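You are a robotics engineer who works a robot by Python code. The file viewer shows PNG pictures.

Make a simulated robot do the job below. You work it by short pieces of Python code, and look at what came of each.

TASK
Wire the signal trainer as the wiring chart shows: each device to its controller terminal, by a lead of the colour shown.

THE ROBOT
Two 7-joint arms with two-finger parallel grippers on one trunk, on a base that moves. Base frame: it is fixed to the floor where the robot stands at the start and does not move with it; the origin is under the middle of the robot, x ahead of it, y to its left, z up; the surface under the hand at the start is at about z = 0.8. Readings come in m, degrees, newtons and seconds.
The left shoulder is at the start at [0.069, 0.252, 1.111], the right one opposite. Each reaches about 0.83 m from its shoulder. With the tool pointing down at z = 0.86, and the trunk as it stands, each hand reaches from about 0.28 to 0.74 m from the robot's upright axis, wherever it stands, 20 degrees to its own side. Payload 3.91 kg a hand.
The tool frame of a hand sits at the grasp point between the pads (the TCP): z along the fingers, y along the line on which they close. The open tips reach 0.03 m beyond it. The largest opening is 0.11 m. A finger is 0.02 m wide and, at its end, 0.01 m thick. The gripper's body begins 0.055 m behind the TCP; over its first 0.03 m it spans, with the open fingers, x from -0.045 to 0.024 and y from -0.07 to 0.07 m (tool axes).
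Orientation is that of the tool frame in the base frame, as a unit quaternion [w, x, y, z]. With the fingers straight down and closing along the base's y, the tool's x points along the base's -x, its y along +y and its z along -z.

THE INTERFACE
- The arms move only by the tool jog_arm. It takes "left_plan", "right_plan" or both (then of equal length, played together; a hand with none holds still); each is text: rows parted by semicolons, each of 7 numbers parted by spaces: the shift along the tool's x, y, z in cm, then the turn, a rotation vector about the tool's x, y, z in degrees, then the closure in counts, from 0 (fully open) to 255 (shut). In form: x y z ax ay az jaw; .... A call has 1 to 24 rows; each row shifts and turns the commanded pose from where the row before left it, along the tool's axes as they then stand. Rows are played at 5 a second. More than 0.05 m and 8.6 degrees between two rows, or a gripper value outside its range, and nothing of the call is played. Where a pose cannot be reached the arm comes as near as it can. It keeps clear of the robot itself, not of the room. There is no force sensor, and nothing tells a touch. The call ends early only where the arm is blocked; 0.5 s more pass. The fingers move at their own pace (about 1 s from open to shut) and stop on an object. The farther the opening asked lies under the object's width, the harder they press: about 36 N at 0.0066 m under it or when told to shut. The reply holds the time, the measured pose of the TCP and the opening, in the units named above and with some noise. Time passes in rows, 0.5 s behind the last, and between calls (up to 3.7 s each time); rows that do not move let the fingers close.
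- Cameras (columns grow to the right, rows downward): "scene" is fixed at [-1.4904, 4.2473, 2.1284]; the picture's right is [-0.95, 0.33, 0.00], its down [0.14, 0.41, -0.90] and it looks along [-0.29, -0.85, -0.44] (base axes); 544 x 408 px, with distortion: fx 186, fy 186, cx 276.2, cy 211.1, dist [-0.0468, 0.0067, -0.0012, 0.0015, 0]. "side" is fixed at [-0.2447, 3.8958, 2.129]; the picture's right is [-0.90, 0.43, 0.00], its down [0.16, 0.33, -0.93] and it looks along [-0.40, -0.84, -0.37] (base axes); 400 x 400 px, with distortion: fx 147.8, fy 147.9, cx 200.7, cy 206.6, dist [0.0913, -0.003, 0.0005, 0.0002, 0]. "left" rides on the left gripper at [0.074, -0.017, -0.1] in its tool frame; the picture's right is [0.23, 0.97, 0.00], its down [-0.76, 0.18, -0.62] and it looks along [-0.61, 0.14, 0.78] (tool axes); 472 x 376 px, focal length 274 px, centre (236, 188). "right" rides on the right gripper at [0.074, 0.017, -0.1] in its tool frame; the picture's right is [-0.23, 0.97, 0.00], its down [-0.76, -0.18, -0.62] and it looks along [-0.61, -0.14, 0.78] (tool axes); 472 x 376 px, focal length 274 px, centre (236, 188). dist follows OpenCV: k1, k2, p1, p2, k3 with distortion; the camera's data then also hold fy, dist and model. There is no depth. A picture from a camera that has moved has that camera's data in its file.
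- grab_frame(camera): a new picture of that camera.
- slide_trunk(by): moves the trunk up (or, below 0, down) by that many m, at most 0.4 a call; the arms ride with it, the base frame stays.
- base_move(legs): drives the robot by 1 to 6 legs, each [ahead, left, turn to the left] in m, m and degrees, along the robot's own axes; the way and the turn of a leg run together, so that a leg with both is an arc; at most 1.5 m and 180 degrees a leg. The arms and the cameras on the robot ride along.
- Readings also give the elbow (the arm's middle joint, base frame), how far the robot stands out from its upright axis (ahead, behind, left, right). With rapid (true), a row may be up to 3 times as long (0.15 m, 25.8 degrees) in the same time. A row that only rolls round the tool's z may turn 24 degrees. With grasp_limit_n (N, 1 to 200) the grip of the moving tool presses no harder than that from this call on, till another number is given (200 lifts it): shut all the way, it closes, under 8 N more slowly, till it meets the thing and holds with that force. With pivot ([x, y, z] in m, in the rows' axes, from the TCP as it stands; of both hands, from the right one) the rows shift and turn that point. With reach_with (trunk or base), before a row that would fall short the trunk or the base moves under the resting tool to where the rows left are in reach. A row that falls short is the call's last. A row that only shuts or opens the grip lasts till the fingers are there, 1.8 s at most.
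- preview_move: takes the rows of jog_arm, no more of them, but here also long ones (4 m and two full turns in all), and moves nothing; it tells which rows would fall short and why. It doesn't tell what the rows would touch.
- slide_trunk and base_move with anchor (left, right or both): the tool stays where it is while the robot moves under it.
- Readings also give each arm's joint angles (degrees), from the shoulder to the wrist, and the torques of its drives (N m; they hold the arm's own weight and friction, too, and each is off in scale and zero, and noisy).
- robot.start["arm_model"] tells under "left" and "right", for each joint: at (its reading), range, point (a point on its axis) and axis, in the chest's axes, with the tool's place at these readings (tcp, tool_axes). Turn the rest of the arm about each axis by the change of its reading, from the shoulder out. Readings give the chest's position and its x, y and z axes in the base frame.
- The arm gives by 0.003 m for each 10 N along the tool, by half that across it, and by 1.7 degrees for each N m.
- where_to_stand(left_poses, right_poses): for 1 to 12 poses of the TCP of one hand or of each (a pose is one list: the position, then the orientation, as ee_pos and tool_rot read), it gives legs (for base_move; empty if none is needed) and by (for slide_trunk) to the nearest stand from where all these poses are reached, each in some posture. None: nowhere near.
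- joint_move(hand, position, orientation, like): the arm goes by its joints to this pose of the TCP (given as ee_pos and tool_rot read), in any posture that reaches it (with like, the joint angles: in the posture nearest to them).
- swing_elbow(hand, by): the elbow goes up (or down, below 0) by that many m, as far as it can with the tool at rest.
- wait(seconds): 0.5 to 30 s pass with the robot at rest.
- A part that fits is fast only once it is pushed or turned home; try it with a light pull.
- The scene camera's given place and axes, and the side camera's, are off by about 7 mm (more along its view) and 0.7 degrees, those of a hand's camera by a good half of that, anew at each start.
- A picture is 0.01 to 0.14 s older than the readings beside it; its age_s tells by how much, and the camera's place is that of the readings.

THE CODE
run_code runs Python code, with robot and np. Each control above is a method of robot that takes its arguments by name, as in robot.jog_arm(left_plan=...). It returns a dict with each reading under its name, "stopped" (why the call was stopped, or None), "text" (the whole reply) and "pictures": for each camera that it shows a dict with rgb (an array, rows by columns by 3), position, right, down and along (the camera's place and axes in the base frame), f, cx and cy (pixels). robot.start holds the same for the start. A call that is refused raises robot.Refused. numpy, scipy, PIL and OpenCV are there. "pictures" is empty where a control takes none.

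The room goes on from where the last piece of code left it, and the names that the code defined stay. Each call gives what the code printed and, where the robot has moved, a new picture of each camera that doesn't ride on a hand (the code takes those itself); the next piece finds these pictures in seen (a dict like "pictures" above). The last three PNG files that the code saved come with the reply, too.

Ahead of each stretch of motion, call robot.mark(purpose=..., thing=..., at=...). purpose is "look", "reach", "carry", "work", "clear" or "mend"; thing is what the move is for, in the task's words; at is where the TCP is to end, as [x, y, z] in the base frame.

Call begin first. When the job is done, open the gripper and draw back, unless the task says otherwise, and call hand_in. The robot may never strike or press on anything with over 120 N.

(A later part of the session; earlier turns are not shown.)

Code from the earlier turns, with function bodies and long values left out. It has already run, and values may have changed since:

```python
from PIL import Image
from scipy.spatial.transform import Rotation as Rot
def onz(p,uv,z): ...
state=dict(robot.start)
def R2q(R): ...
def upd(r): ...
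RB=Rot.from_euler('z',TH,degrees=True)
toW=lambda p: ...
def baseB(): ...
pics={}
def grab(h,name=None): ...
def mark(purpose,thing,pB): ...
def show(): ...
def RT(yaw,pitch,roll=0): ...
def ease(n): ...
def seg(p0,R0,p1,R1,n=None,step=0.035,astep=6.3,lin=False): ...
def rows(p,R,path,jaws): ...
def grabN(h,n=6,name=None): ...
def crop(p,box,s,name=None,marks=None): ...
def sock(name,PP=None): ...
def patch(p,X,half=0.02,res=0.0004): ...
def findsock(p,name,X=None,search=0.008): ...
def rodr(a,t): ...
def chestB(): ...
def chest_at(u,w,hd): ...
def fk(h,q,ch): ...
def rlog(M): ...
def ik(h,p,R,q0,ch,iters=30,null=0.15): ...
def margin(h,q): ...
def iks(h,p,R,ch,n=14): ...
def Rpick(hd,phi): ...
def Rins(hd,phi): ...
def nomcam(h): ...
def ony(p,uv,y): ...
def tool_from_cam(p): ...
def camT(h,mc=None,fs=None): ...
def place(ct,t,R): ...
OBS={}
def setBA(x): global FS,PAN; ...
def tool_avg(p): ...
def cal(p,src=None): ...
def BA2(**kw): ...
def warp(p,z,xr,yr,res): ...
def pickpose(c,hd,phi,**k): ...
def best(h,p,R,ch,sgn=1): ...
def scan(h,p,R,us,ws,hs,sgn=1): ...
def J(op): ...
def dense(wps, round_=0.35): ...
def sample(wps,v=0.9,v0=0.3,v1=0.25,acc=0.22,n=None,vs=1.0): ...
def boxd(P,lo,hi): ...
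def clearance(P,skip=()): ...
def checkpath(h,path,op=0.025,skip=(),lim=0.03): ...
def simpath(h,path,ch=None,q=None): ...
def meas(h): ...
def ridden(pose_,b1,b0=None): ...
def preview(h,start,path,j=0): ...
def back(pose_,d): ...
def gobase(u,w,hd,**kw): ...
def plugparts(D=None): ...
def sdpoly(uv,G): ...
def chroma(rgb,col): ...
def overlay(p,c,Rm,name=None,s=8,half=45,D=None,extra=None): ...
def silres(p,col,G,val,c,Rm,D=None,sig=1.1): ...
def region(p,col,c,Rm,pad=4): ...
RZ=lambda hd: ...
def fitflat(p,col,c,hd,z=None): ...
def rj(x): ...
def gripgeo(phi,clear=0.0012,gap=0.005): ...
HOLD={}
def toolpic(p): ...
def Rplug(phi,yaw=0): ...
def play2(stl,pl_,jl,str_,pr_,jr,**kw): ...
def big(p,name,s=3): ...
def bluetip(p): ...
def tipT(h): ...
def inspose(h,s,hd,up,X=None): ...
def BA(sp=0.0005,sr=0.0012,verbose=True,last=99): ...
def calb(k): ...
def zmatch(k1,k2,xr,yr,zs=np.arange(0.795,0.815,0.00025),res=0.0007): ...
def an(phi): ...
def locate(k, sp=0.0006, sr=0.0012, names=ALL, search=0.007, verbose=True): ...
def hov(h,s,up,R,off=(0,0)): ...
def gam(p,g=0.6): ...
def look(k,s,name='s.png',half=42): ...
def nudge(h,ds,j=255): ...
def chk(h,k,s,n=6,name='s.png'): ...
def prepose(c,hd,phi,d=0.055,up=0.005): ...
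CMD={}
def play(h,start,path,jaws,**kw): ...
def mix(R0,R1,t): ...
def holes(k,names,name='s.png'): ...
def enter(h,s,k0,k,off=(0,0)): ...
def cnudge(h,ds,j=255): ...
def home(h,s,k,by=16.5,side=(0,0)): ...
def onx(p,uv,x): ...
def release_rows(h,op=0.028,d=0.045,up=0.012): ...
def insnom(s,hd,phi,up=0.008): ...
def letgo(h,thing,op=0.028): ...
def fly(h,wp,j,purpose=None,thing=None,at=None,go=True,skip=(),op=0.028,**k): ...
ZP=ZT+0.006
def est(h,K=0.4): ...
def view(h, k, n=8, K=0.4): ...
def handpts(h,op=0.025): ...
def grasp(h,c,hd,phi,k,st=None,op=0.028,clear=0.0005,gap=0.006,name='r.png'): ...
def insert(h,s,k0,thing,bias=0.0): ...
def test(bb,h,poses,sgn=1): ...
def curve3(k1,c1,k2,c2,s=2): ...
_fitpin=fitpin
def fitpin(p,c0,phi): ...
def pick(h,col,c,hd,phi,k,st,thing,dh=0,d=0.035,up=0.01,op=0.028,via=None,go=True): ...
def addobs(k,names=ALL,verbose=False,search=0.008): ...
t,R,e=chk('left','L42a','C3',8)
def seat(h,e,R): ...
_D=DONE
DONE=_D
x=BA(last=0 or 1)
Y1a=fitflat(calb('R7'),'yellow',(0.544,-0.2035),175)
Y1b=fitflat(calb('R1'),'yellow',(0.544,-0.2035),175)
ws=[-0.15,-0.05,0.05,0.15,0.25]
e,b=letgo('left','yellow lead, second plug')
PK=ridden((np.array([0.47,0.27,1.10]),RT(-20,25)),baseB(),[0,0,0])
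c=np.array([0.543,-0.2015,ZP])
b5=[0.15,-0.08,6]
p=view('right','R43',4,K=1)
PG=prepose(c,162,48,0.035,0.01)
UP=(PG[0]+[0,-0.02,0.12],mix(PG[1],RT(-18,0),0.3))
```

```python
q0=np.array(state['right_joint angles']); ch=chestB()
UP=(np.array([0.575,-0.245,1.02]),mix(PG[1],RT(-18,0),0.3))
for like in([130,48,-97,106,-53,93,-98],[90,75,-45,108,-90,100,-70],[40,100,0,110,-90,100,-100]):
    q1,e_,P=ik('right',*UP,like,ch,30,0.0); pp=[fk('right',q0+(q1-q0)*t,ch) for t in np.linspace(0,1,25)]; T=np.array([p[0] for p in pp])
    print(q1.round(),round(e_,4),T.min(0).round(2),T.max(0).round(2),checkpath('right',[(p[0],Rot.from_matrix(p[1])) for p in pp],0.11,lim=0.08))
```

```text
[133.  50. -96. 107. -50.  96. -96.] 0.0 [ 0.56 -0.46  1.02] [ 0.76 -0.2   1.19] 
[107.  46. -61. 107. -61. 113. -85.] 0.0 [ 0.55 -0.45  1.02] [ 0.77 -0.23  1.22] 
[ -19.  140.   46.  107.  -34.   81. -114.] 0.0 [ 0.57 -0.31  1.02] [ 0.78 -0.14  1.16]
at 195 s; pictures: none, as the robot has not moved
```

```python
r=upd(robot.joint_move(hand='right',position=[float(v) for v in toW(UP[0])],orientation=R2q(RB*UP[1]),like=[128,50,-92,107,-54,96,-96])); CMD['right']=UP; show()
p=view('right','R44',6,K=0.6); big(p,'r.png',2)
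c,hd,e_=fitflat(p,'yellow',c,175); print(c,hd,e_)
for dh,phi in[(-13,48),(-15,46),(-10,52)]: print(dh,phi,checkpath('right',[pickpose(c,hd+dh,phi),prepose(c,hd+dh,phi,0.035,0.01)],0.026))
```

```text
left [0.5881 0.2339 1.0976] z [ 0.4135 -0.1064 -0.9043] x [-0.8761  0.2242 -0.4269] open 0.0279 [139.3, 64.7, -83.1, 122.5, -84.7, 86.6, -140.6]
right [ 0.5749 -0.2456  1.019 ] z [-0.4663  0.1487 -0.872 ] x [-0.83    0.2676  0.4894] open 0.1098 [127.3, 49.7, -88.0, 107.2, -52.9, 99.6, -94.1]
base [ 0.1518 -0.0779  6.    ] chest [ 0.2033 -0.0756  1.1214] [-0.376, 0.138] t 201.3
R44 ['D8'] [ 0.1  0.5  0.3  0.6 -0.1  0. ]
[ 0.5422 -0.2018  0.8068] 175.76642728232062 0.07544369597574409
-13 48 finger-bench 1mm@0, finger-panel 19mm@0, body-panel 12mm@0
-15 46 finger-bench 1mm@0, finger-panel 20mm@0, body-panel 15mm@0
-10 52 finger-bench 1mm@0, finger-panel 17mm@0, body-panel 8mm@0
at 201 s; pictures: scene, side, r.png
```

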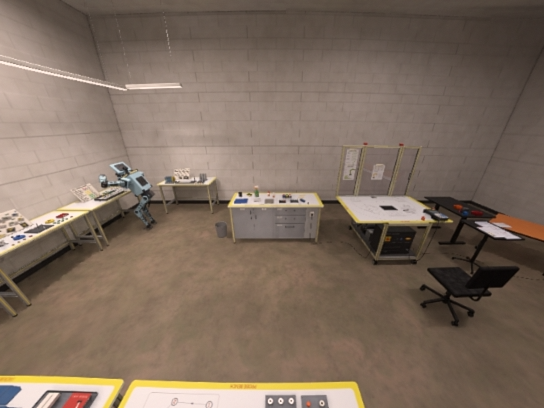

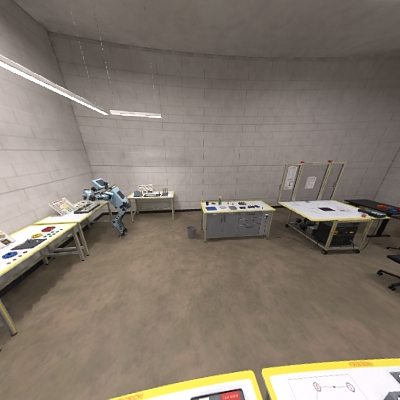

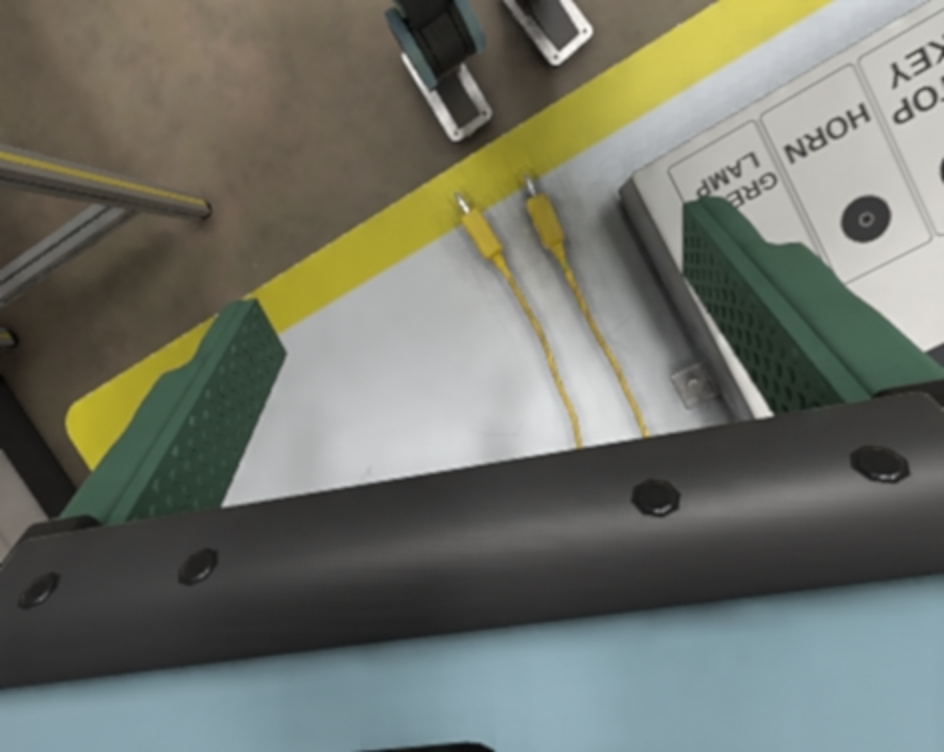

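```python
c,hd=pick('right','yellow',c,hd,45,'R45',pics['R44']['ba'],'yellow lead, first plug',dh=-12,op=0.026)
```

```text
7 rows; finger-panel 27mm@5 ; err 0.000 margin 17 jump 5 elbowz 1.07 q [112, 41, -99, 93, -53, 91, -110] ; every row is in reach
right rows 7 end [ 0.5838 -0.2142  0.8646] off mm [-0.4 -0.2 -0. ] deg [-0.25 -0.05 -0.12] open 0.0261 q [107.9, 40.9, -93.4, 92.4, -56.0, 93.5, -107.9] t 203.1
plug [ 0.5418 -0.2022  0.8068] 175.63722377292706 0.07578529795010941
finger-bench 1mm@4, body-panel 12mm@4
right rows 7 end [ 0.5607 -0.2081  0.829 ] off mm [-0.2 -0.3 -0.2] deg [ 0.21  0.11 -0.08] open 0.0117 q [103.8, 41.3, -94.3, 95.3, -59.0, 89.0, -107.7] t 204.9
by readings a 19.76 n -22.30 y 0.23; nominal a 19.93 n -22.43
pin fit: shift [0.48 0.62] rms 0.77 a 20.32 n -22.18 y 0.62
at 205 s; pictures: scene, side, s.png
```

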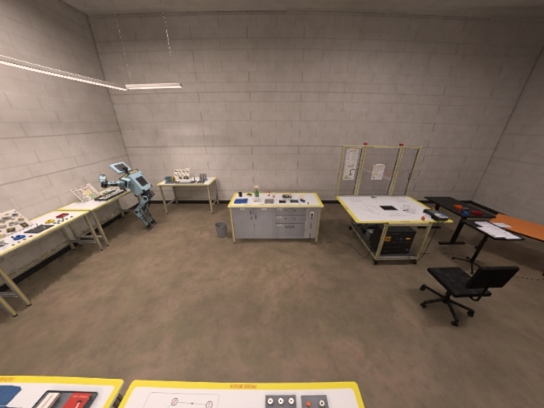

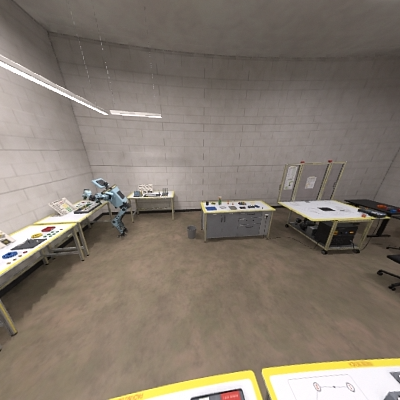

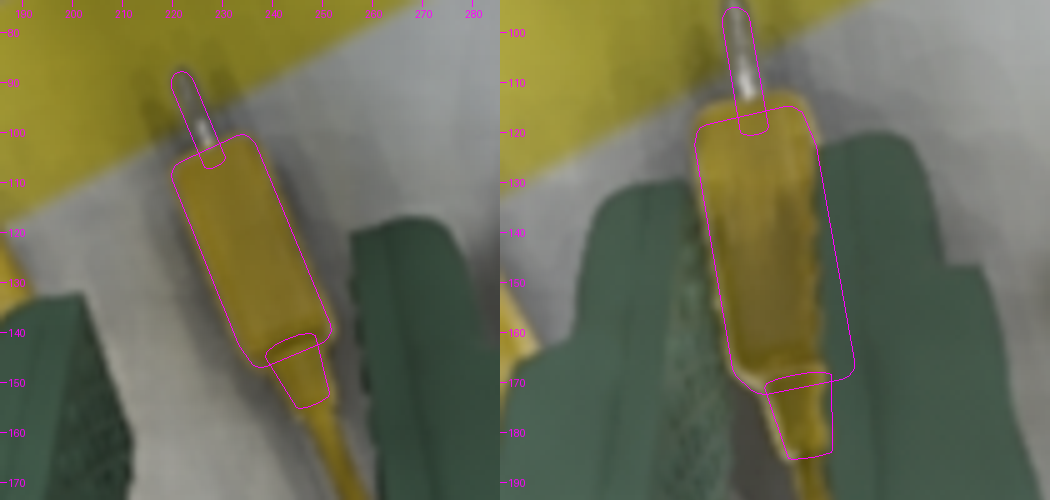

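```python
HOLD['right']['c0']+=HOLD['right']['a']*0.0016
st=est('right'); HV=inspose('right','D7',18,0.009)
wp=[st,(st[0]+[0.015,-0.005,0.075],st[1]),(np.array([0.61,-0.13,0.96]),mix(st[1],HV[1],0.6)),(HV[0]+[0,-0.012,0.04],HV[1]),HV]
fly('right',wp,255,'carry','yellow lead to STOP KEY',op=0.012,v1=0.1,acc=0.2)
grabN('right',6,'R46'); c_=_fitpin(pics['R46'],HOLD['right']['c0'],45); HOLD['right']['c0']=c_
t,R=locate('R46'); print((t+R.apply(tipT('right'))-sock('D7'))*1000); look('R46','D7'); big(pics['R46'],'l.png',2)
```

```text
18 rows;  ; err 0.000 margin 15 jump 9 elbowz 1.05 q [126, 15, -109, 126, -140, 83, -71] ; every row is in reach
right rows 18 end [ 0.6014 -0.0335  0.9098] off mm [ 0.4 -0.6  0.8] deg [ 0.08  0.14 -0.03] open 0.0117 q [122.1, 15.8, -106.5, 125.7, -141.1, 85.2, -74.1] t 208.9
pin fit: shift [ 0.43 -0.1 ] rms 0.27 a 22.35 n -22.18 y 0.10
R46 ['D5', 'D6', 'D7', 'D9', 'C8', 'C9'] corr [-0.17  0.31 -0.3   0.06  0.98  0.51] px [ 0.07 -0.06 -0.05  0.02  0.02  0.06  0.01  0.03 -0.16 -0.04  0.09 -0.07]
[ 0.0495 -0.295   9.0127]
at 209 s; pictures: scene, side, s.png, l.png
```

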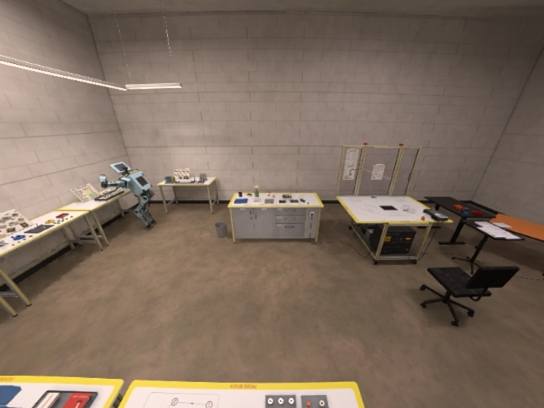

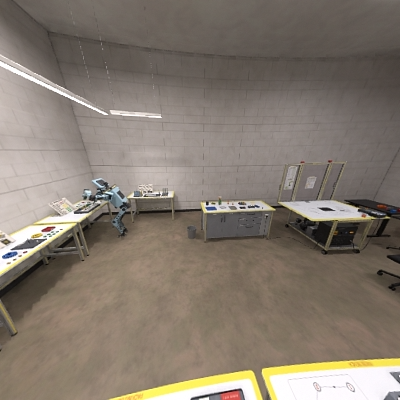

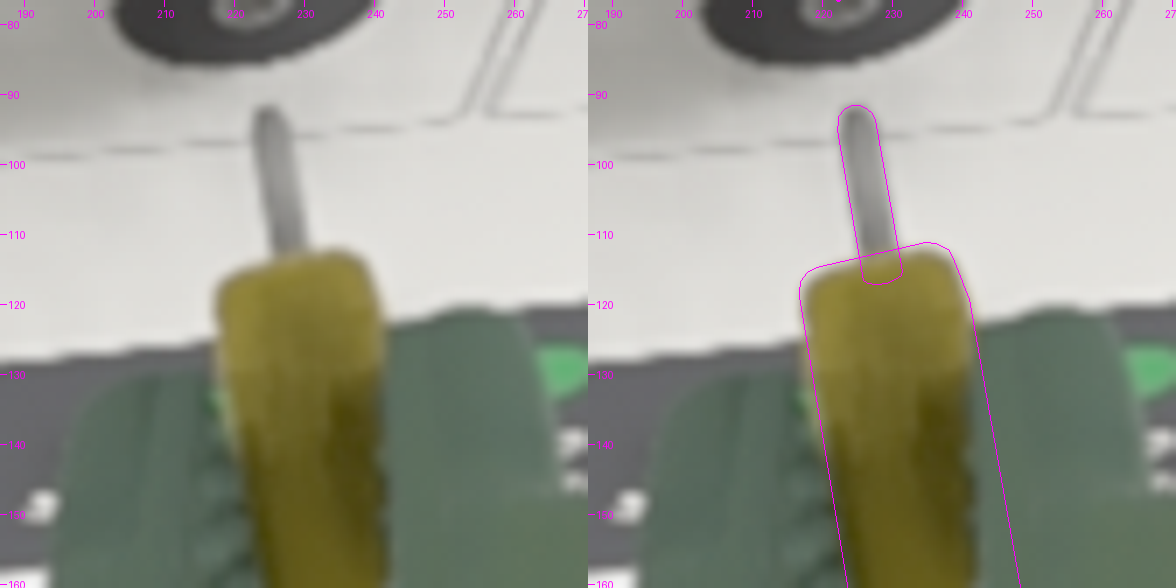

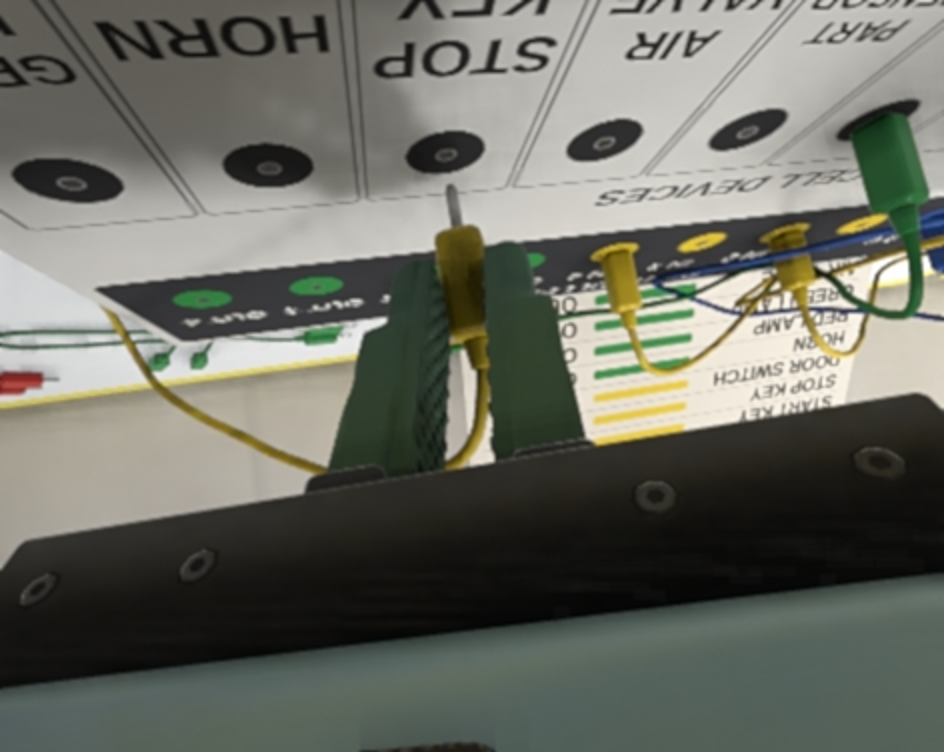

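```python
KEEP=['L0','L1','R0','R1','R2','L7','R7','R6','L10','L13','L15','L21','L25','L27','L31','L35','L41','R25','R43','R46','L43']
def rebase():
    for k in list(OBS):
        if k not in KEEP: OBS.pop(k)
    x=BA(last=2); setBA(x)
rebase()
HOLD['right']['c0']=_fitpin(pics['R46'],HOLD['right']['c0'],45); t,R=locate('R46'); print((t+R.apply(tipT('right'))-sock('D7'))*1000)
insert('right','D7','R46','yellow lead into STOP KEY')
```

```text
cost 67.86314924590229
L [ 2.1278 -0.7679 -2.9149 -3.46   -2.5698 -3.4225] +- [0.2337 0.1538 0.3311 0.5525 0.7438 0.5874]
R [-3.8186  0.34    0.868  -5.4653 -1.1976  3.437 ] +- [0.2549 0.1984 0.3703 0.7647 0.791  0.7445]
PAN [622.4578  91.614  850.0437  -3.9737  47.0015 100.0005] +- [0.2034 0.1599 0.2568 0.5523 0.0093 0.0099]
finger [ 9.594  29.8854 56.114 ] [ 0.0002 -0.0417 -0.0098] bench 0.8 0.02
left [ 0.  -0.6 -0.1  0.1 -0.1 -0.2  0.1  0.5  0.6  0.2 -0.2  0.1]
right [-0.3 -0.   0.   0.2  0.2  0.3 -0.1 -1.4]
R43 8 rms 0.11 [0.1 0.2 0.2 0.3 0.4 1.1]
R46 6 rms 0.06 [-0.3  0.3 -0.3 -0.1  0.8  0.2]
pin fit: shift [0.01 0.01] rms 0.27 a 22.36 n -22.18 y 0.11
R46 ['D5', 'D6', 'D7', 'D9', 'C8', 'C9'] corr [-0.27  0.25 -0.32 -0.04  0.66  0.18] px [ 0.05 -0.06 -0.04  0.02  0.04  0.06  0.01  0.01 -0.15 -0.02  0.06 -0.05]
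[-0.0034 -0.3176  9.0445]
right rows 5 end [ 0.6001 -0.0336  0.8959] off mm [-1.  -0.7  0.4] deg [-0.02 -0.16  0.07] open 0.0117 q [120.7, 15.5, -107.8, 125.2, -143.2, 85.0, -73.4] t 210.2
R46a ['D5', 'D6', 'D7', 'D9', 'C8'] tip - hole mm [-0.44 -0.02 -3.22] axis [-0.0011  0.0016 -1.    ]
right rows 4 end [ 0.5997 -0.0332  0.8867] off mm [-1.4 -0.3 11.3] deg [ 0.23 -1.34 -0.12] open 0.0117 q [119.3, 15.0, -109.3, 124.7, -146.2, 85.3, -72.4] t 211.1
R46b ['D5', 'D6', 'D9'] tip - hole mm [ -0.22   0.11 -13.58] axis [ 0.0201  0.0039 -0.9998]
seat depth 13.66 (home is about 13.4)
at 211 s; pictures: scene, side, s.png
```

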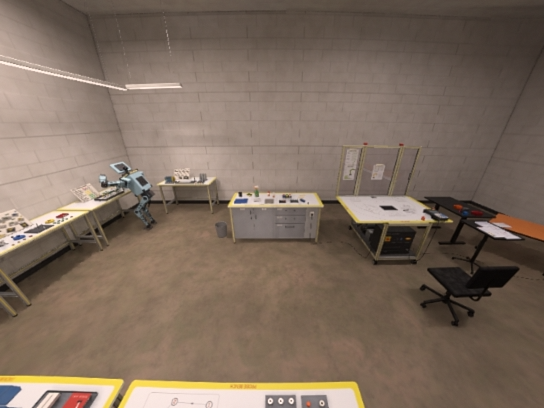

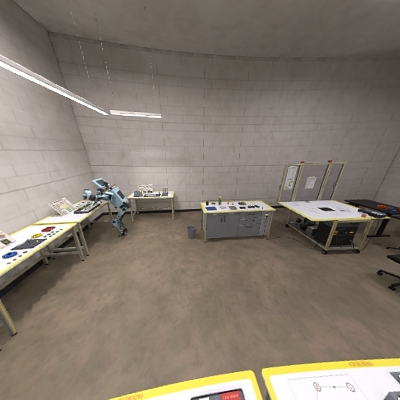

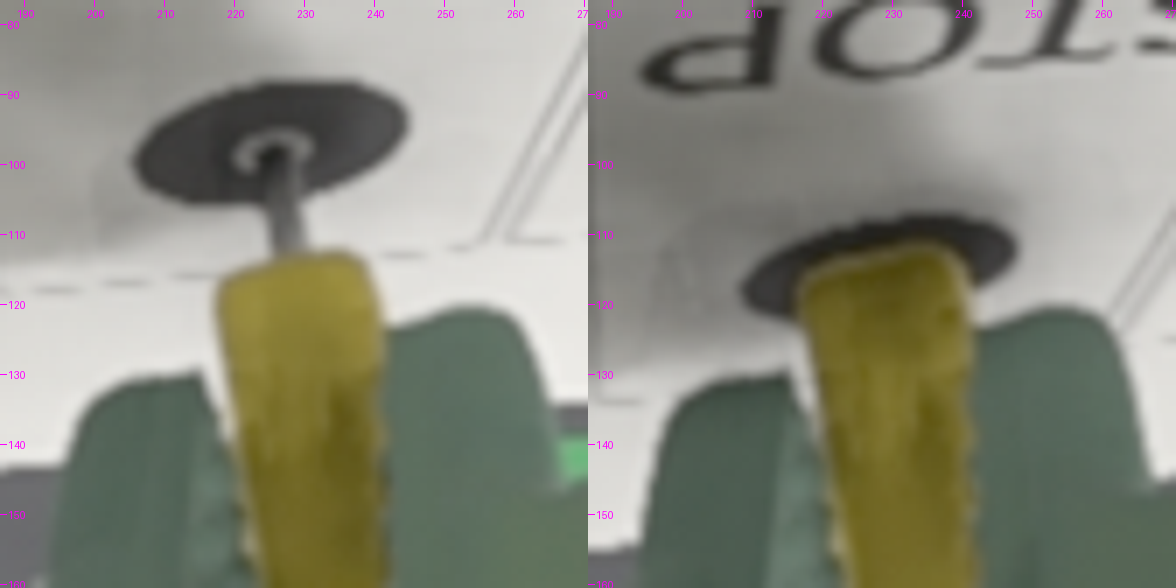

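```python
DONE['D7']='yellow'
e,b=letgo('right','yellow lead, first plug')
c=np.array([0.530,-0.238,ZP]); PG=prepose(c,180,40,0.035,0.01); W1=(np.array([0.565,-0.245,0.96]),mix(PG[1],RT(0,0),0.3))
fly('right',[e,b,(np.array([0.57,-0.10,1.01]),mix(b[1],W1[1],0.4)),W1],J(0.028),'reach','yellow lead, second plug',pickpose(c,180,40)[0],v0=0.2)
p=view('right','R47',6); big(p,'r.png',2)
```

```text
right rows 2 end [ 0.6006 -0.0328  0.8867] off mm [-0.5  0.1  0.5] deg [-0.21 -0.36 -0.25] open 0.0279 q [119.6, 15.0, -108.9, 124.5, -144.8, 85.1, -72.9] t 212.0
15 rows; finger-plugs 9mm@0 ; err 0.000 margin 12 jump 12 elbowz 1.12 q [126, 45, -99, 105, -54, 99, -113] ; every row is in reach
right rows 15 end [ 0.5645 -0.2441  0.9602] off mm [-0.5  0.9  0.2] deg [ 0.09 -0.04  0.22] open 0.0279 q [120.6, 45.3, -90.3, 105.6, -56.4, 103.8, -110.0] t 215.5
at 215 s; pictures: scene, side, r.png
```

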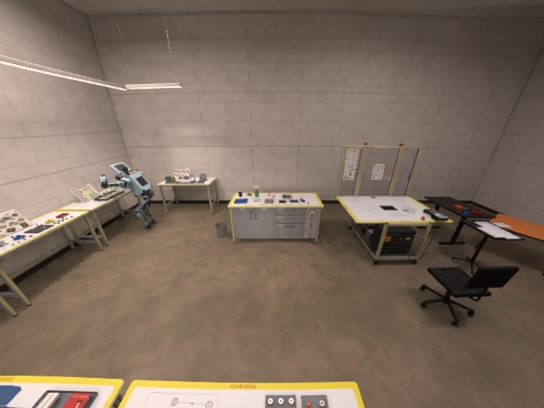

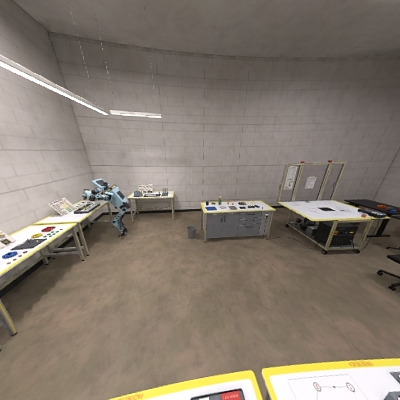

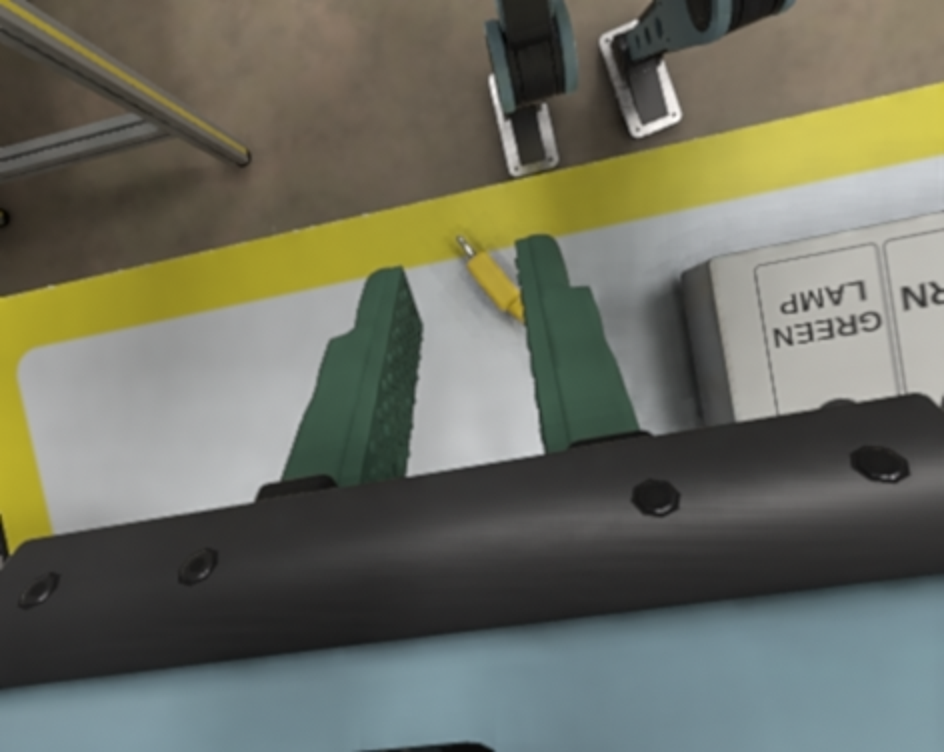

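```python
c,hd,e_=fitflat(p,'yellow',onz(p,(247,140),ZP),-157); print(c,hd,e_); overlay(p,c,RZ(hd),'s.png',s=7,half=35)
st=pics['R47']['ba']
for dh,phi in[(-14,40),(-14,44),(-18,42),(-10,46)]:
    PG=prepose(c,hd+dh,phi,0.03,0.01); print(dh,phi,end=' '); fly('right',[st,(PG[0]+[0,0,0.04],PG[1]),PG,pickpose(c,hd+dh,phi)],J(0.028),go=False)
for phi in(40,44):
    for h_ in(10,20,30): print(phi,h_,checkpath('right',[insnom('C4',h_,phi,-0.014)],0.028))
```

```text
[ 0.533  -0.2461  0.8068] -152.12229333444006 0.23674689887827383
-14 40 7 rows; finger-bench 1mm@5, body-panel 9mm@5, body-bench 29mm@5 ; err 0.000 margin 7 jump 7 elbowz 1.07 q [114, 33, -110, 92, -57, 101, -132] ; every row is in reach
-14 44 7 rows; finger-bench 1mm@5, body-panel 11mm@5 ; err 0.000 margin 9 jump 7 elbowz 1.07 q [115, 35, -109, 95, -60, 99, -130] ; every row is in reach
-18 42 7 rows; finger-bench 1mm@5, body-panel 15mm@5 ; err 0.000 margin 9 jump 6 elbowz 1.07 q [114, 36, -108, 93, -58, 99, -129] ; every row is in reach
-10 46 7 rows; body-panel 8mm@5, finger-bench 1mm@5 ; err 0.000 margin 9 jump 7 elbowz 1.08 q [116, 34, -109, 97, -62, 98, -132] ; every row is in reach
40 10 finger-panel 5mm@0, finger-plugs 14mm@0, body-plugs 24mm@0
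40 20 finger-panel 5mm@0, finger-plugs 10mm@0, body-plugs 21mm@0
40 30 finger-panel 5mm@0, finger-plugs 9mm@0, body-plugs 19mm@0
44 10 finger-panel 5mm@0, finger-plugs 14mm@0, body-plugs 19mm@0
44 20 finger-panel 5mm@0, finger-plugs 10mm@0, body-plugs 16mm@0
44 30 finger-panel 5mm@0, finger-plugs 9mm@0, body-plugs 14mm@0
at 215 s; pictures: scene, side, s.png
```

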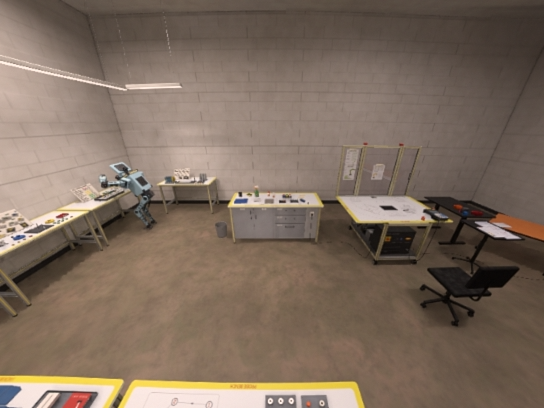

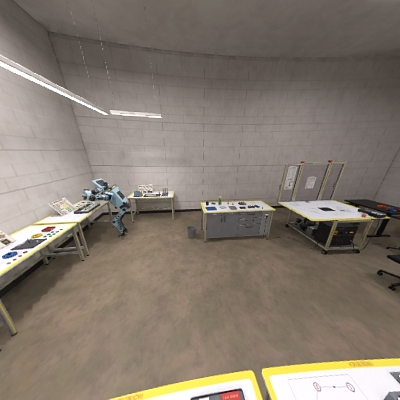

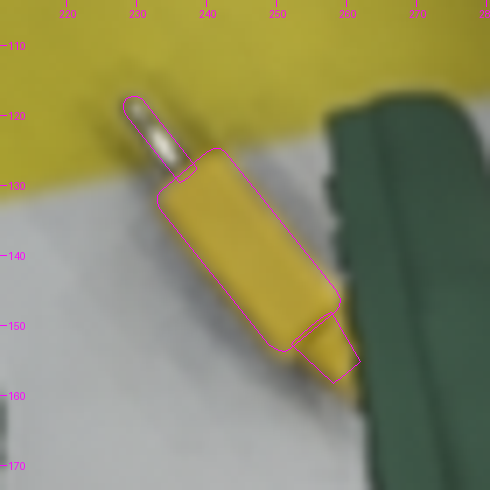

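```python
def pick(h,col,c,hd,phi,k,st,thing,dh=0,d=0.035,up=0.01,op=0.028,via=None,go=True,emax=0.16):
    PG=prepose(c,hd+dh,phi,d,up)
    fly(h,[st]+(via or [])+[(PG[0]+[0,0,0.045],PG[1]),PG],J(op),'reach',thing,pickpose(c,hd+dh,phi)[0],v=0.8,v1=0.15)
    p=view(h,k,K=0.5); c2,hd2,e_=fitflat(p,col,c,hd); print('plug',c2,hd2,e_); overlay(p,c2,RZ(hd2),'s.png',s=5,half=55)
    if go and np.linalg.norm(c2[:2]-np.array(c)[:2])<0.006 and abs(hd2-hd)<7 and e_<emax:
        grasp(h,c2,hd2+dh,phi,k+'g',st=pics[k]['ba'],op=op)
        Image.fromarray(np.hstack([np.array(Image.open('s.png')),np.array(Image.open('r.png'))])).save('s.png'); import os; os.remove('r.png')
    else: print('NOT GRASPED'); big(p,'l.png',2)
    return c2,hd2
c,hd=pick('right','yellow',c,hd,41,'R48',st,'yellow lead, second plug',dh=-14,d=0.03,emax=0.3)
```

```text
7 rows; body-panel 21mm@5 ; err 0.000 margin 8 jump 6 elbowz 1.09 q [118, 32, -109, 89, -55, 104, -133] ; every row is in reach
right rows 7 end [ 0.5754 -0.2357  0.858 ] off mm [ 1.1  0.2 -0.6] deg [ 0.02  0.05 -0.03] open 0.0279 q [114.7, 31.9, -106.8, 87.9, -56.9, 104.8, -132.6] t 217.3
plug [ 0.5318 -0.2467  0.8068] -153.44819069882104 0.2937992570896734
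body-panel 11mm@2, finger-bench 1mm@3
right rows 6 end [ 0.551  -0.2429  0.8296] off mm [-1.1 -0.8  1.4] deg [-0.03 -0.06 -0.03] open 0.012 q [112.7, 34.1, -109.0, 92.0, -58.5, 99.8, -131.2] t 218.9
by readings a 19.64 n -22.74 y 0.50; nominal a 20.87 n -21.35
pin fit: shift [-0.47 -0.31] rms 0.89 a 19.79 n -21.10 y -0.31
at 219 s; pictures: scene, side, s.png
```

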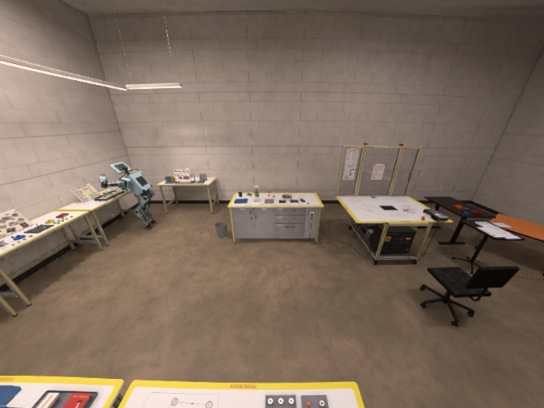

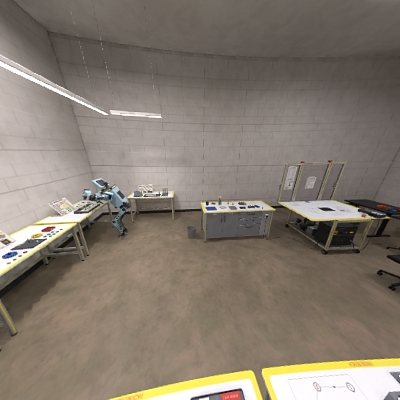

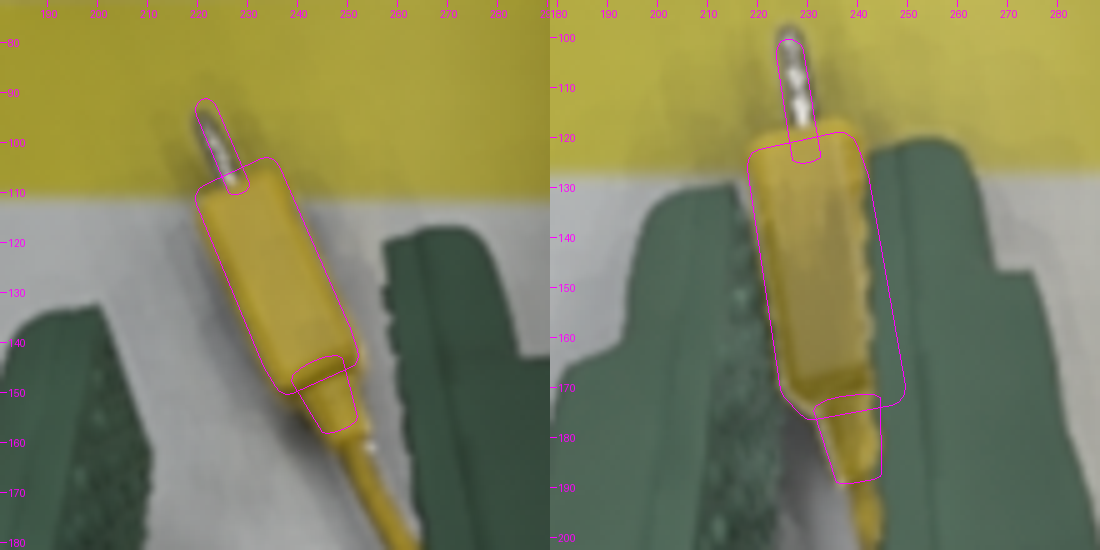

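```python
HOLD['right']['c0']+=HOLD['right']['a']*0.0019; HOLD['right']['c0'][1]=0.0001
p=view('left','L49',6,K=1); big(p,'r.png',2)
st=est('right'); HV=inspose('right','C4',20,0.04)
wp=[st,(st[0]+[0.015,-0.005,0.085],st[1]),(np.array([0.64,-0.12,1.02]),mix(st[1],HV[1],0.6)),(HV[0]+[0,-0.02,0.07],HV[1]),HV]
fly('right',wp,255,'carry','yellow lead to IN 3',inspose('right','C4',20,0.008)[0],op=0.012,v1=0.12,acc=0.2)
p=view('right','R49'); big(p,'l.png',3); _fitpin(pics['R49'],HOLD['right']['c0'],41); look('R49','C4')
```

```text
L49 ['C0', 'C2', 'C4', 'C6', 'C8', 'C9'] [ 0.2 -0.7 -0.1  0.1 -0.1 -0.3]
19 rows;  ; err 0.000 margin 11 jump 8 elbowz 1.08 q [127, -5, -104, 83, -122, 68, -95] ; every row is in reach
right rows 19 end [0.7018 0.1074 0.9393] off mm [-1.   0.  -0.4] deg [ 0.13  0.22 -0.02] open 0.0117 q [128.1, -5.2, -106.6, 83.3, -120.9, 65.7, -93.3] t 223.2
R49 ['C2', 'C4', 'C6'] [-0.6 -0.2 -0.1  1.   0.2 -0.5]
pin fit: shift [-0.34  0.68] rms 0.68 a 21.35 n -21.10 y 0.78
at 223 s; pictures: scene, side, r.png, l.png, s.png
```

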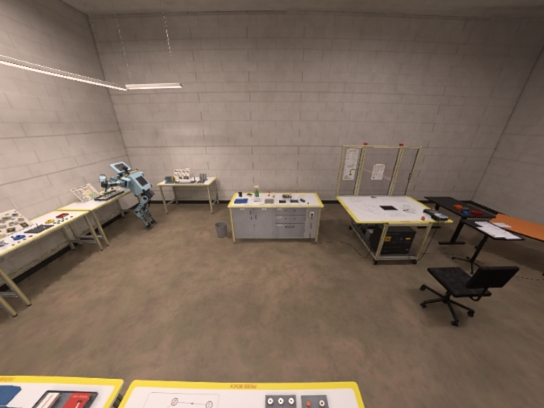

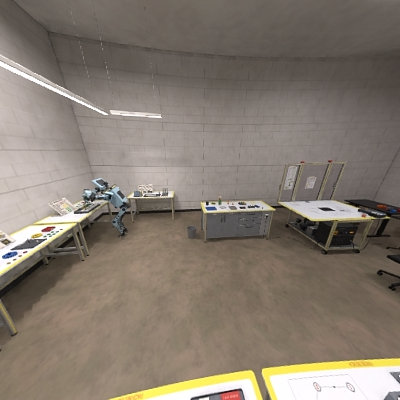

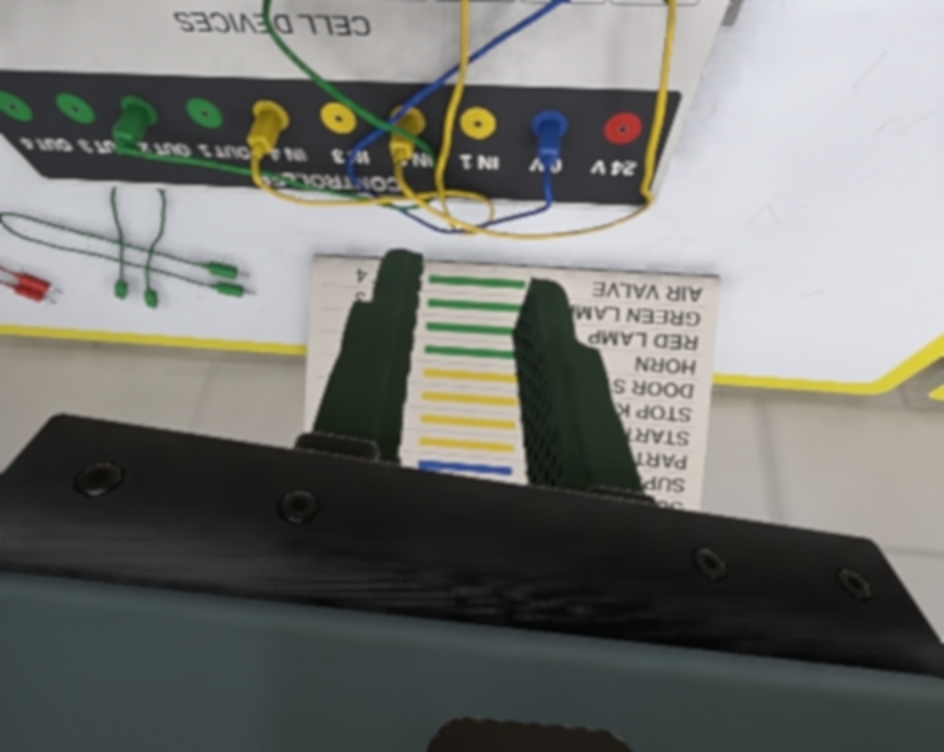

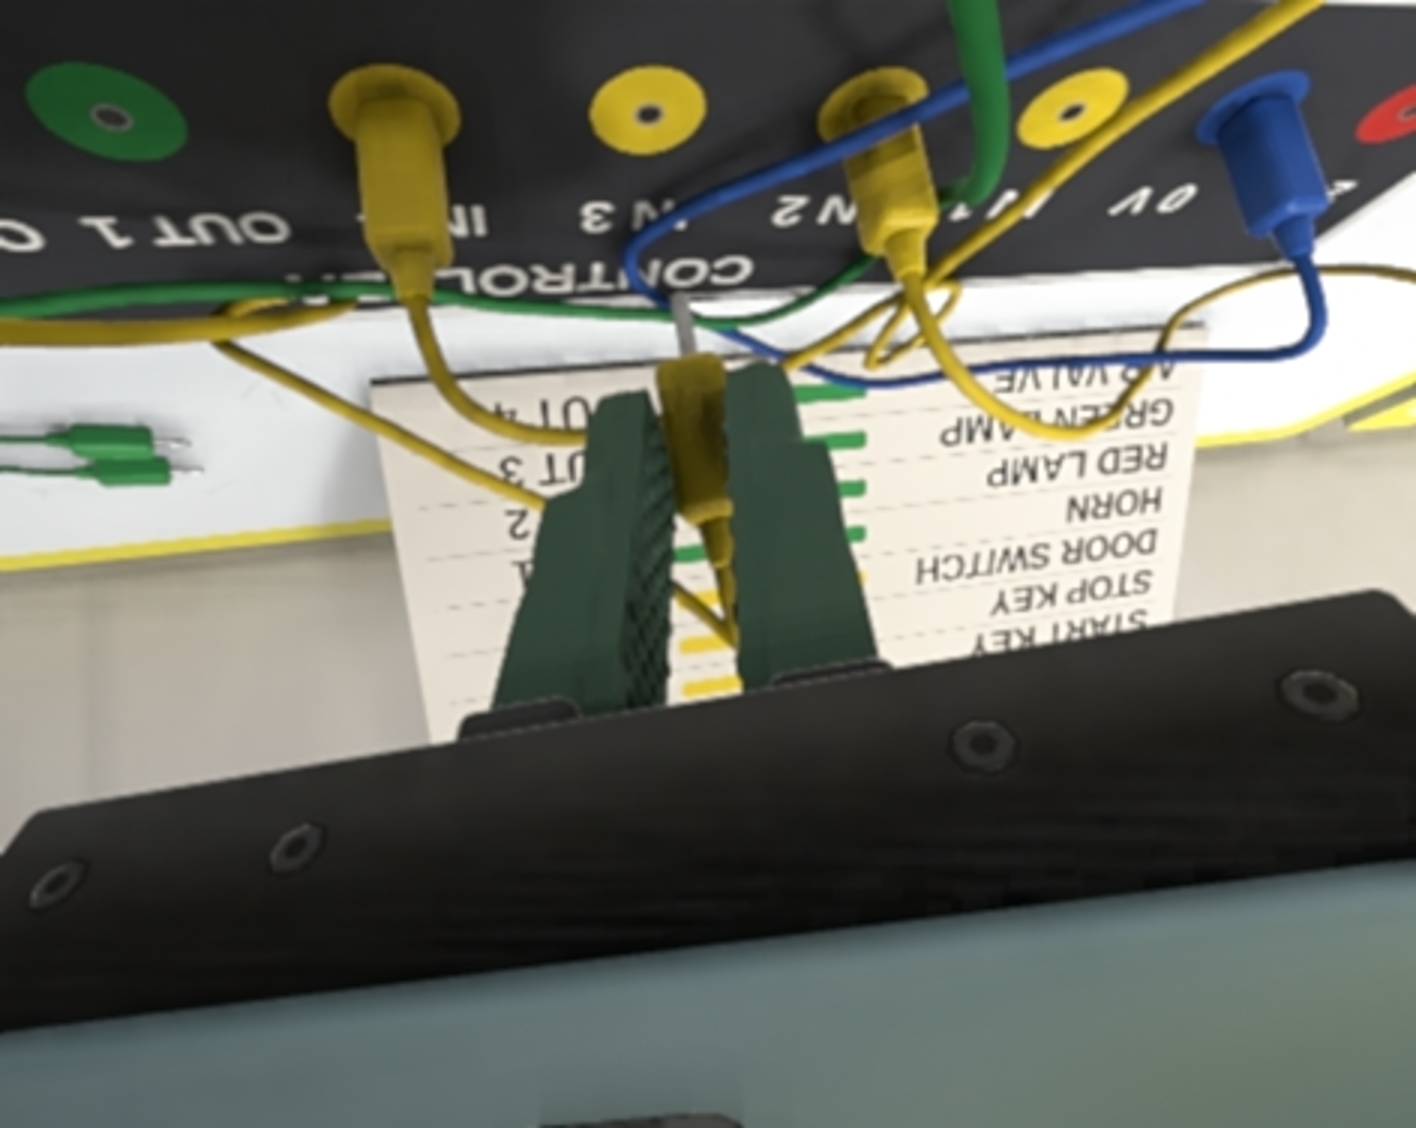

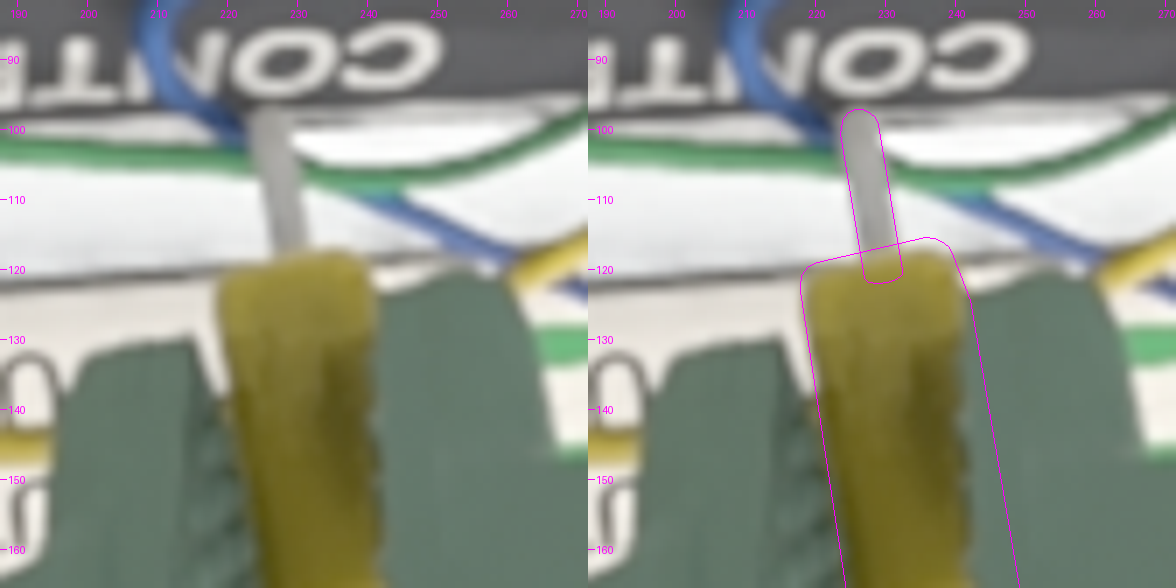

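```python
def lower(h,s,k0,k,thing,up=0.006,off=(0,0)):
    st=pics[k0]['ba']; H2=hov(h,s,up,st[1],off); mark('carry',thing,H2[0])
    path,_=sample([st,H2],v=0.3,v0=0.18,v1=0.08,acc=0.12); play(h,st,path,255)
    t,R,e=chk(h,k,s,8,name=None); big(pics[k],'r.png',2); return e
e=lower('right','C4','R49','R50','yellow lead to IN 3')
if len(OBS['R50'])>=2 and abs(e[:2]).max()<2: insert('right','C4','R50','yellow lead into IN 3')
```

```text
right rows 4 end [0.7034 0.1077 0.9048] off mm [ 0.6  0.4 -1. ] deg [-0.12 -0.28 -0.06] open 0.0117 q [124.8, -6.1, -109.2, 82.0, -124.7, 63.9, -91.2] t 224.5
R50 ['C4', 'C6'] tip - hole mm [ 1.   -0.06  5.63] axis [ 0.0032 -0.0004 -1.    ]
right rows 4 end [0.7019 0.108  0.896 ] off mm [-0.6  0.6  1.3] deg [ 0.08 -0.23 -0.02] open 0.0117 q [123.9, -6.3, -109.9, 81.9, -125.9, 63.6, -90.2] t 225.6
R50a ['C4', 'C6'] tip - hole mm [ 0.    0.15 -3.74] axis [ 0.0072  0.0012 -1.    ]
right rows 4 end [0.7012 0.1074 0.8855] off mm [-1.4 -0.1 10.8] deg [ 0.46 -1.13 -0.05] open 0.0117 q [122.7, -6.7, -110.9, 81.6, -128.2, 63.1, -88.6] t 226.7
R50b ['C4', 'C6'] tip - hole mm [ -0.08   0.18 -13.69] axis [ 0.023   0.008  -0.9997]
seat depth 13.70 (home is about 13.4)
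at 227 s; pictures: scene, side, r.png, s.png
```

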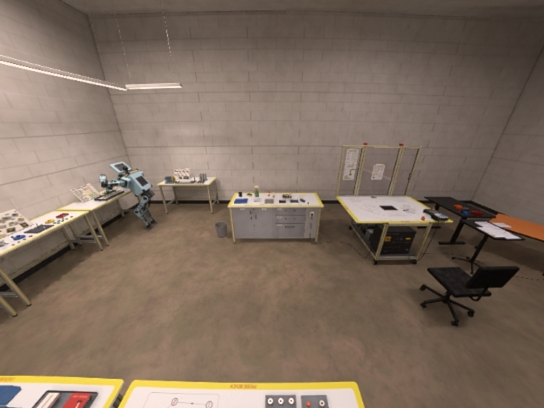

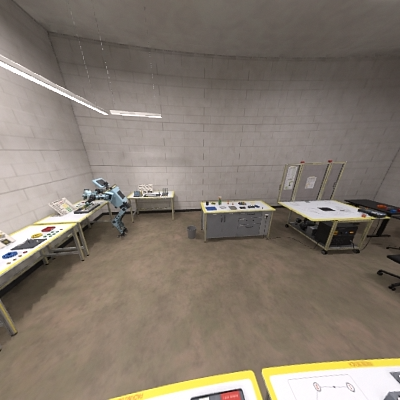

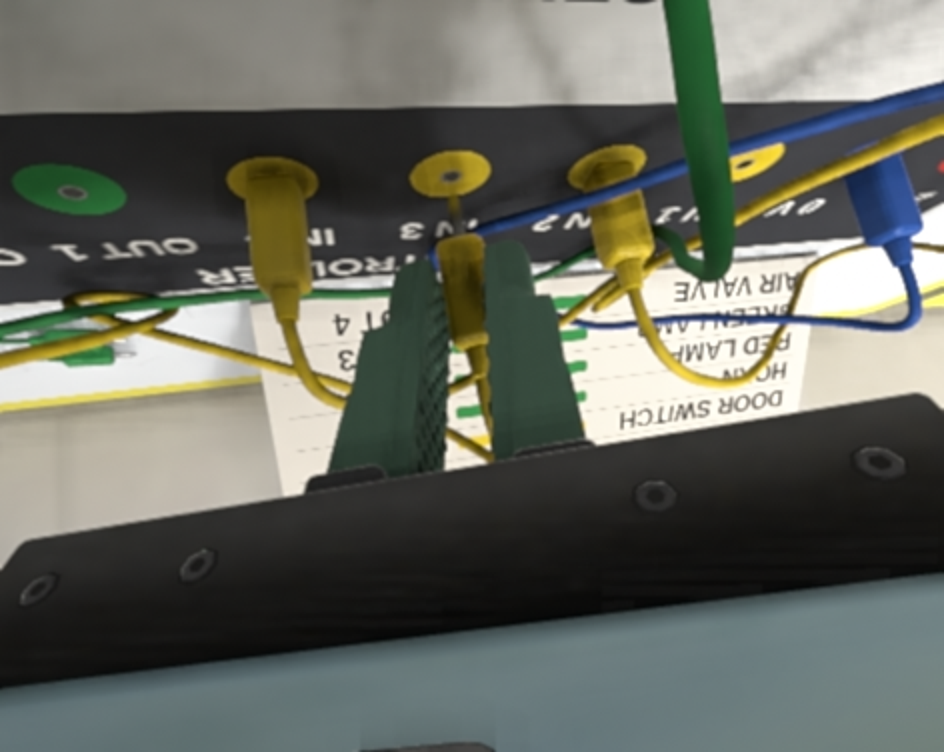

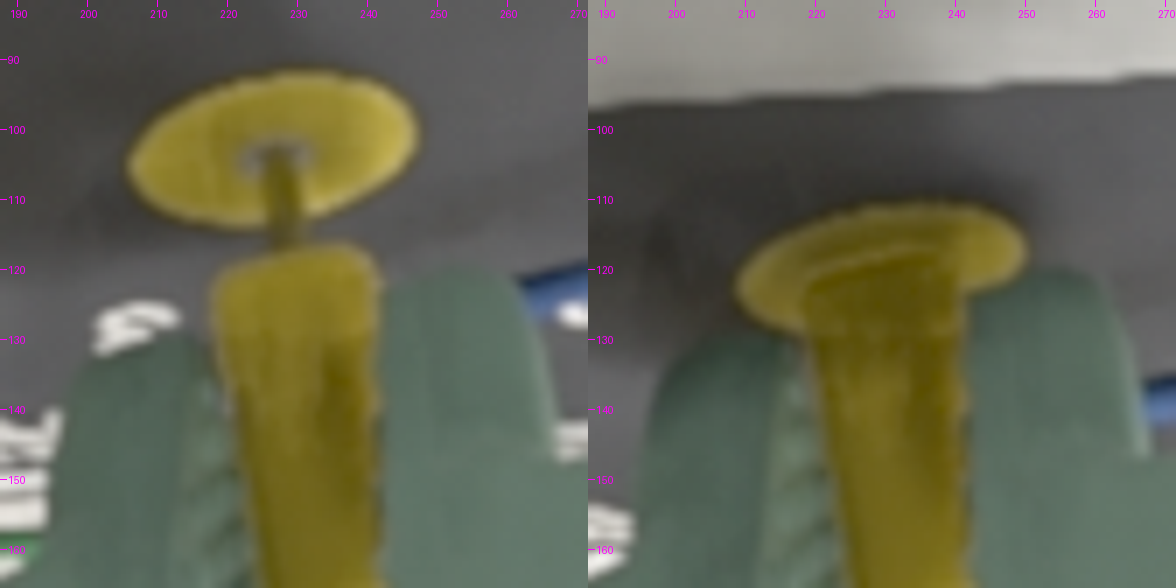

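```python
DONE['C4']='yellow'
for nm,k,col,c,hd in[('G1a','R2','green',(0.903,-0.349),-13),('G1b','R2','green',(0.892,-0.383),-25),('G2a','R2','green',(1.027,-0.218),-22),('G2b','R2','green',(1.012,-0.247),-30),('G3a','R49','green',(0.962,-0.088),68),('G3b','L40','green',(0.998,-0.097),68),('Ra','R2','red',(1.008,-0.357),38),('Rb','R2','red',(1.032,-0.385),38),('Y2a','R1','yellow',(0.823,-0.47),-45),('Y2b','R1','yellow',(0.793,-0.49),-52)]:
    print(nm,fitflat(calb(k),col,c,hd))
ws=[-0.3,-0.2,-0.1,0.0]
for nm,P in[('G1a',prepose([0.903,-0.349,ZP],-13,40)),('G1b turned',prepose([0.885,-0.38,ZP],-55,44)),('G2',pickpose([1.02,-0.23,ZP],-25,40)),('G3',pickpose([0.98,-0.09,ZP],68,40)),('C8',insnom('C8',25,40)),('D9',insnom('D9',45,44))]:
    print(nm); scan('right',*P,[0.12,0.19,0.26],ws,[-15,0])
```

```text
G1a (array([ 0.9039, -0.3467,  0.8068]), np.float64(-13.828613421864821), np.float64(0.09600330664960868))
G1b (array([ 0.8909, -0.3809,  0.8068]), np.float64(-24.67474969878969), np.float64(0.10458524953579995))
G2a (array([ 1.0305, -0.2143,  0.8068]), np.float64(-22.21673835961798), np.float64(0.11428523979157029))
G2b (array([ 1.0149, -0.2437,  0.8068]), np.float64(-31.540952020775595), np.float64(0.11624524873863147))
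G3a (array([ 0.9866, -0.0953,  0.8068]), np.float64(14.569915875031343), np.float64(0.4448955719541406))
G3b (array([ 0.998 , -0.0988,  0.8068]), np.float64(75.28909967032988), np.float64(0.11206388179196584))
Ra (array([ 1.0103, -0.3554,  0.8068]), np.float64(39.026452626071205), np.float64(0.08429824893508832))
Rb (array([ 1.0355, -0.3835,  0.8068]), np.float64(39.253127943032744), np.float64(0.0864983714961063))
Y2a (array([ 0.8237, -0.468 ,  0.8068]), np.float64(-43.99711573241619), np.float64(0.09208633063176425))
Y2b (array([ 0.7937, -0.488 ,  0.8068]), np.float64(-53.09840329975347), np.float64(0.09422794655591547))
G1a
      w: -0.30 -0.20 -0.10  0.00
 -15 0.12     -    14    28    31
 -15 0.19     8    24    21    20
 -15 0.26    14    20    15    13
   0 0.12    24    24    20    20
   0 0.19    25    19    14    14
   0 0.26    24    17    10     8
G1b turned
      w: -0.30 -0.20 -0.10  0.00
 -15 0.12     -     -     -     -
 -15 0.19     -     -    17    30
 -15 0.26     -    11    25    30
   0 0.12     -    12    32    36
   0 0.19     9    23    25    29
   0 0.26    16    18    19    22
G2
      w: -0.30 -0.20 -0.10  0.00
 -15 0.12     -     -     -     -
 -15 0.19     -     -     -     -
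 -15 0.26     -     -     -    11
   0 0.12     -     -     -     -
   0 0.19     -     -     -    11
   0 0.26     -     8    28    24
G3
      w: -0.30 -0.20 -0.10  0.00
 -15 0.12     -     -     -     -
 -15 0.19     -     -     -     -
 -15 0.26     -     -     -     -
   0 0.12     -     -     -     -
   0 0.19     -     -     -     -
   0 0.26     -    -4    27    32
C8
      w: -0.30 -0.20 -0.10  0.00
 -15 0.12     -     3    20    35
 -15 0.19     -     7    24    35
 -15 0.26     -     8    25    20
   0 0.12     5    23    36    35
   0 0.19     7    24    30    20
   0 0.26     6    22    18     7
D9
      w: -0.30 -0.20 -0.10  0.00
 -15 0.12     7    23    34    29
 -15 0.19     8    25    19    14
 -15 0.26     6    18     6     1
   0 0.12    23    27    19    14
   0 0.19    21    17     6     1
   0 0.26    16     8     -     -
at 227 s; pictures: none, as the robot has not moved
```

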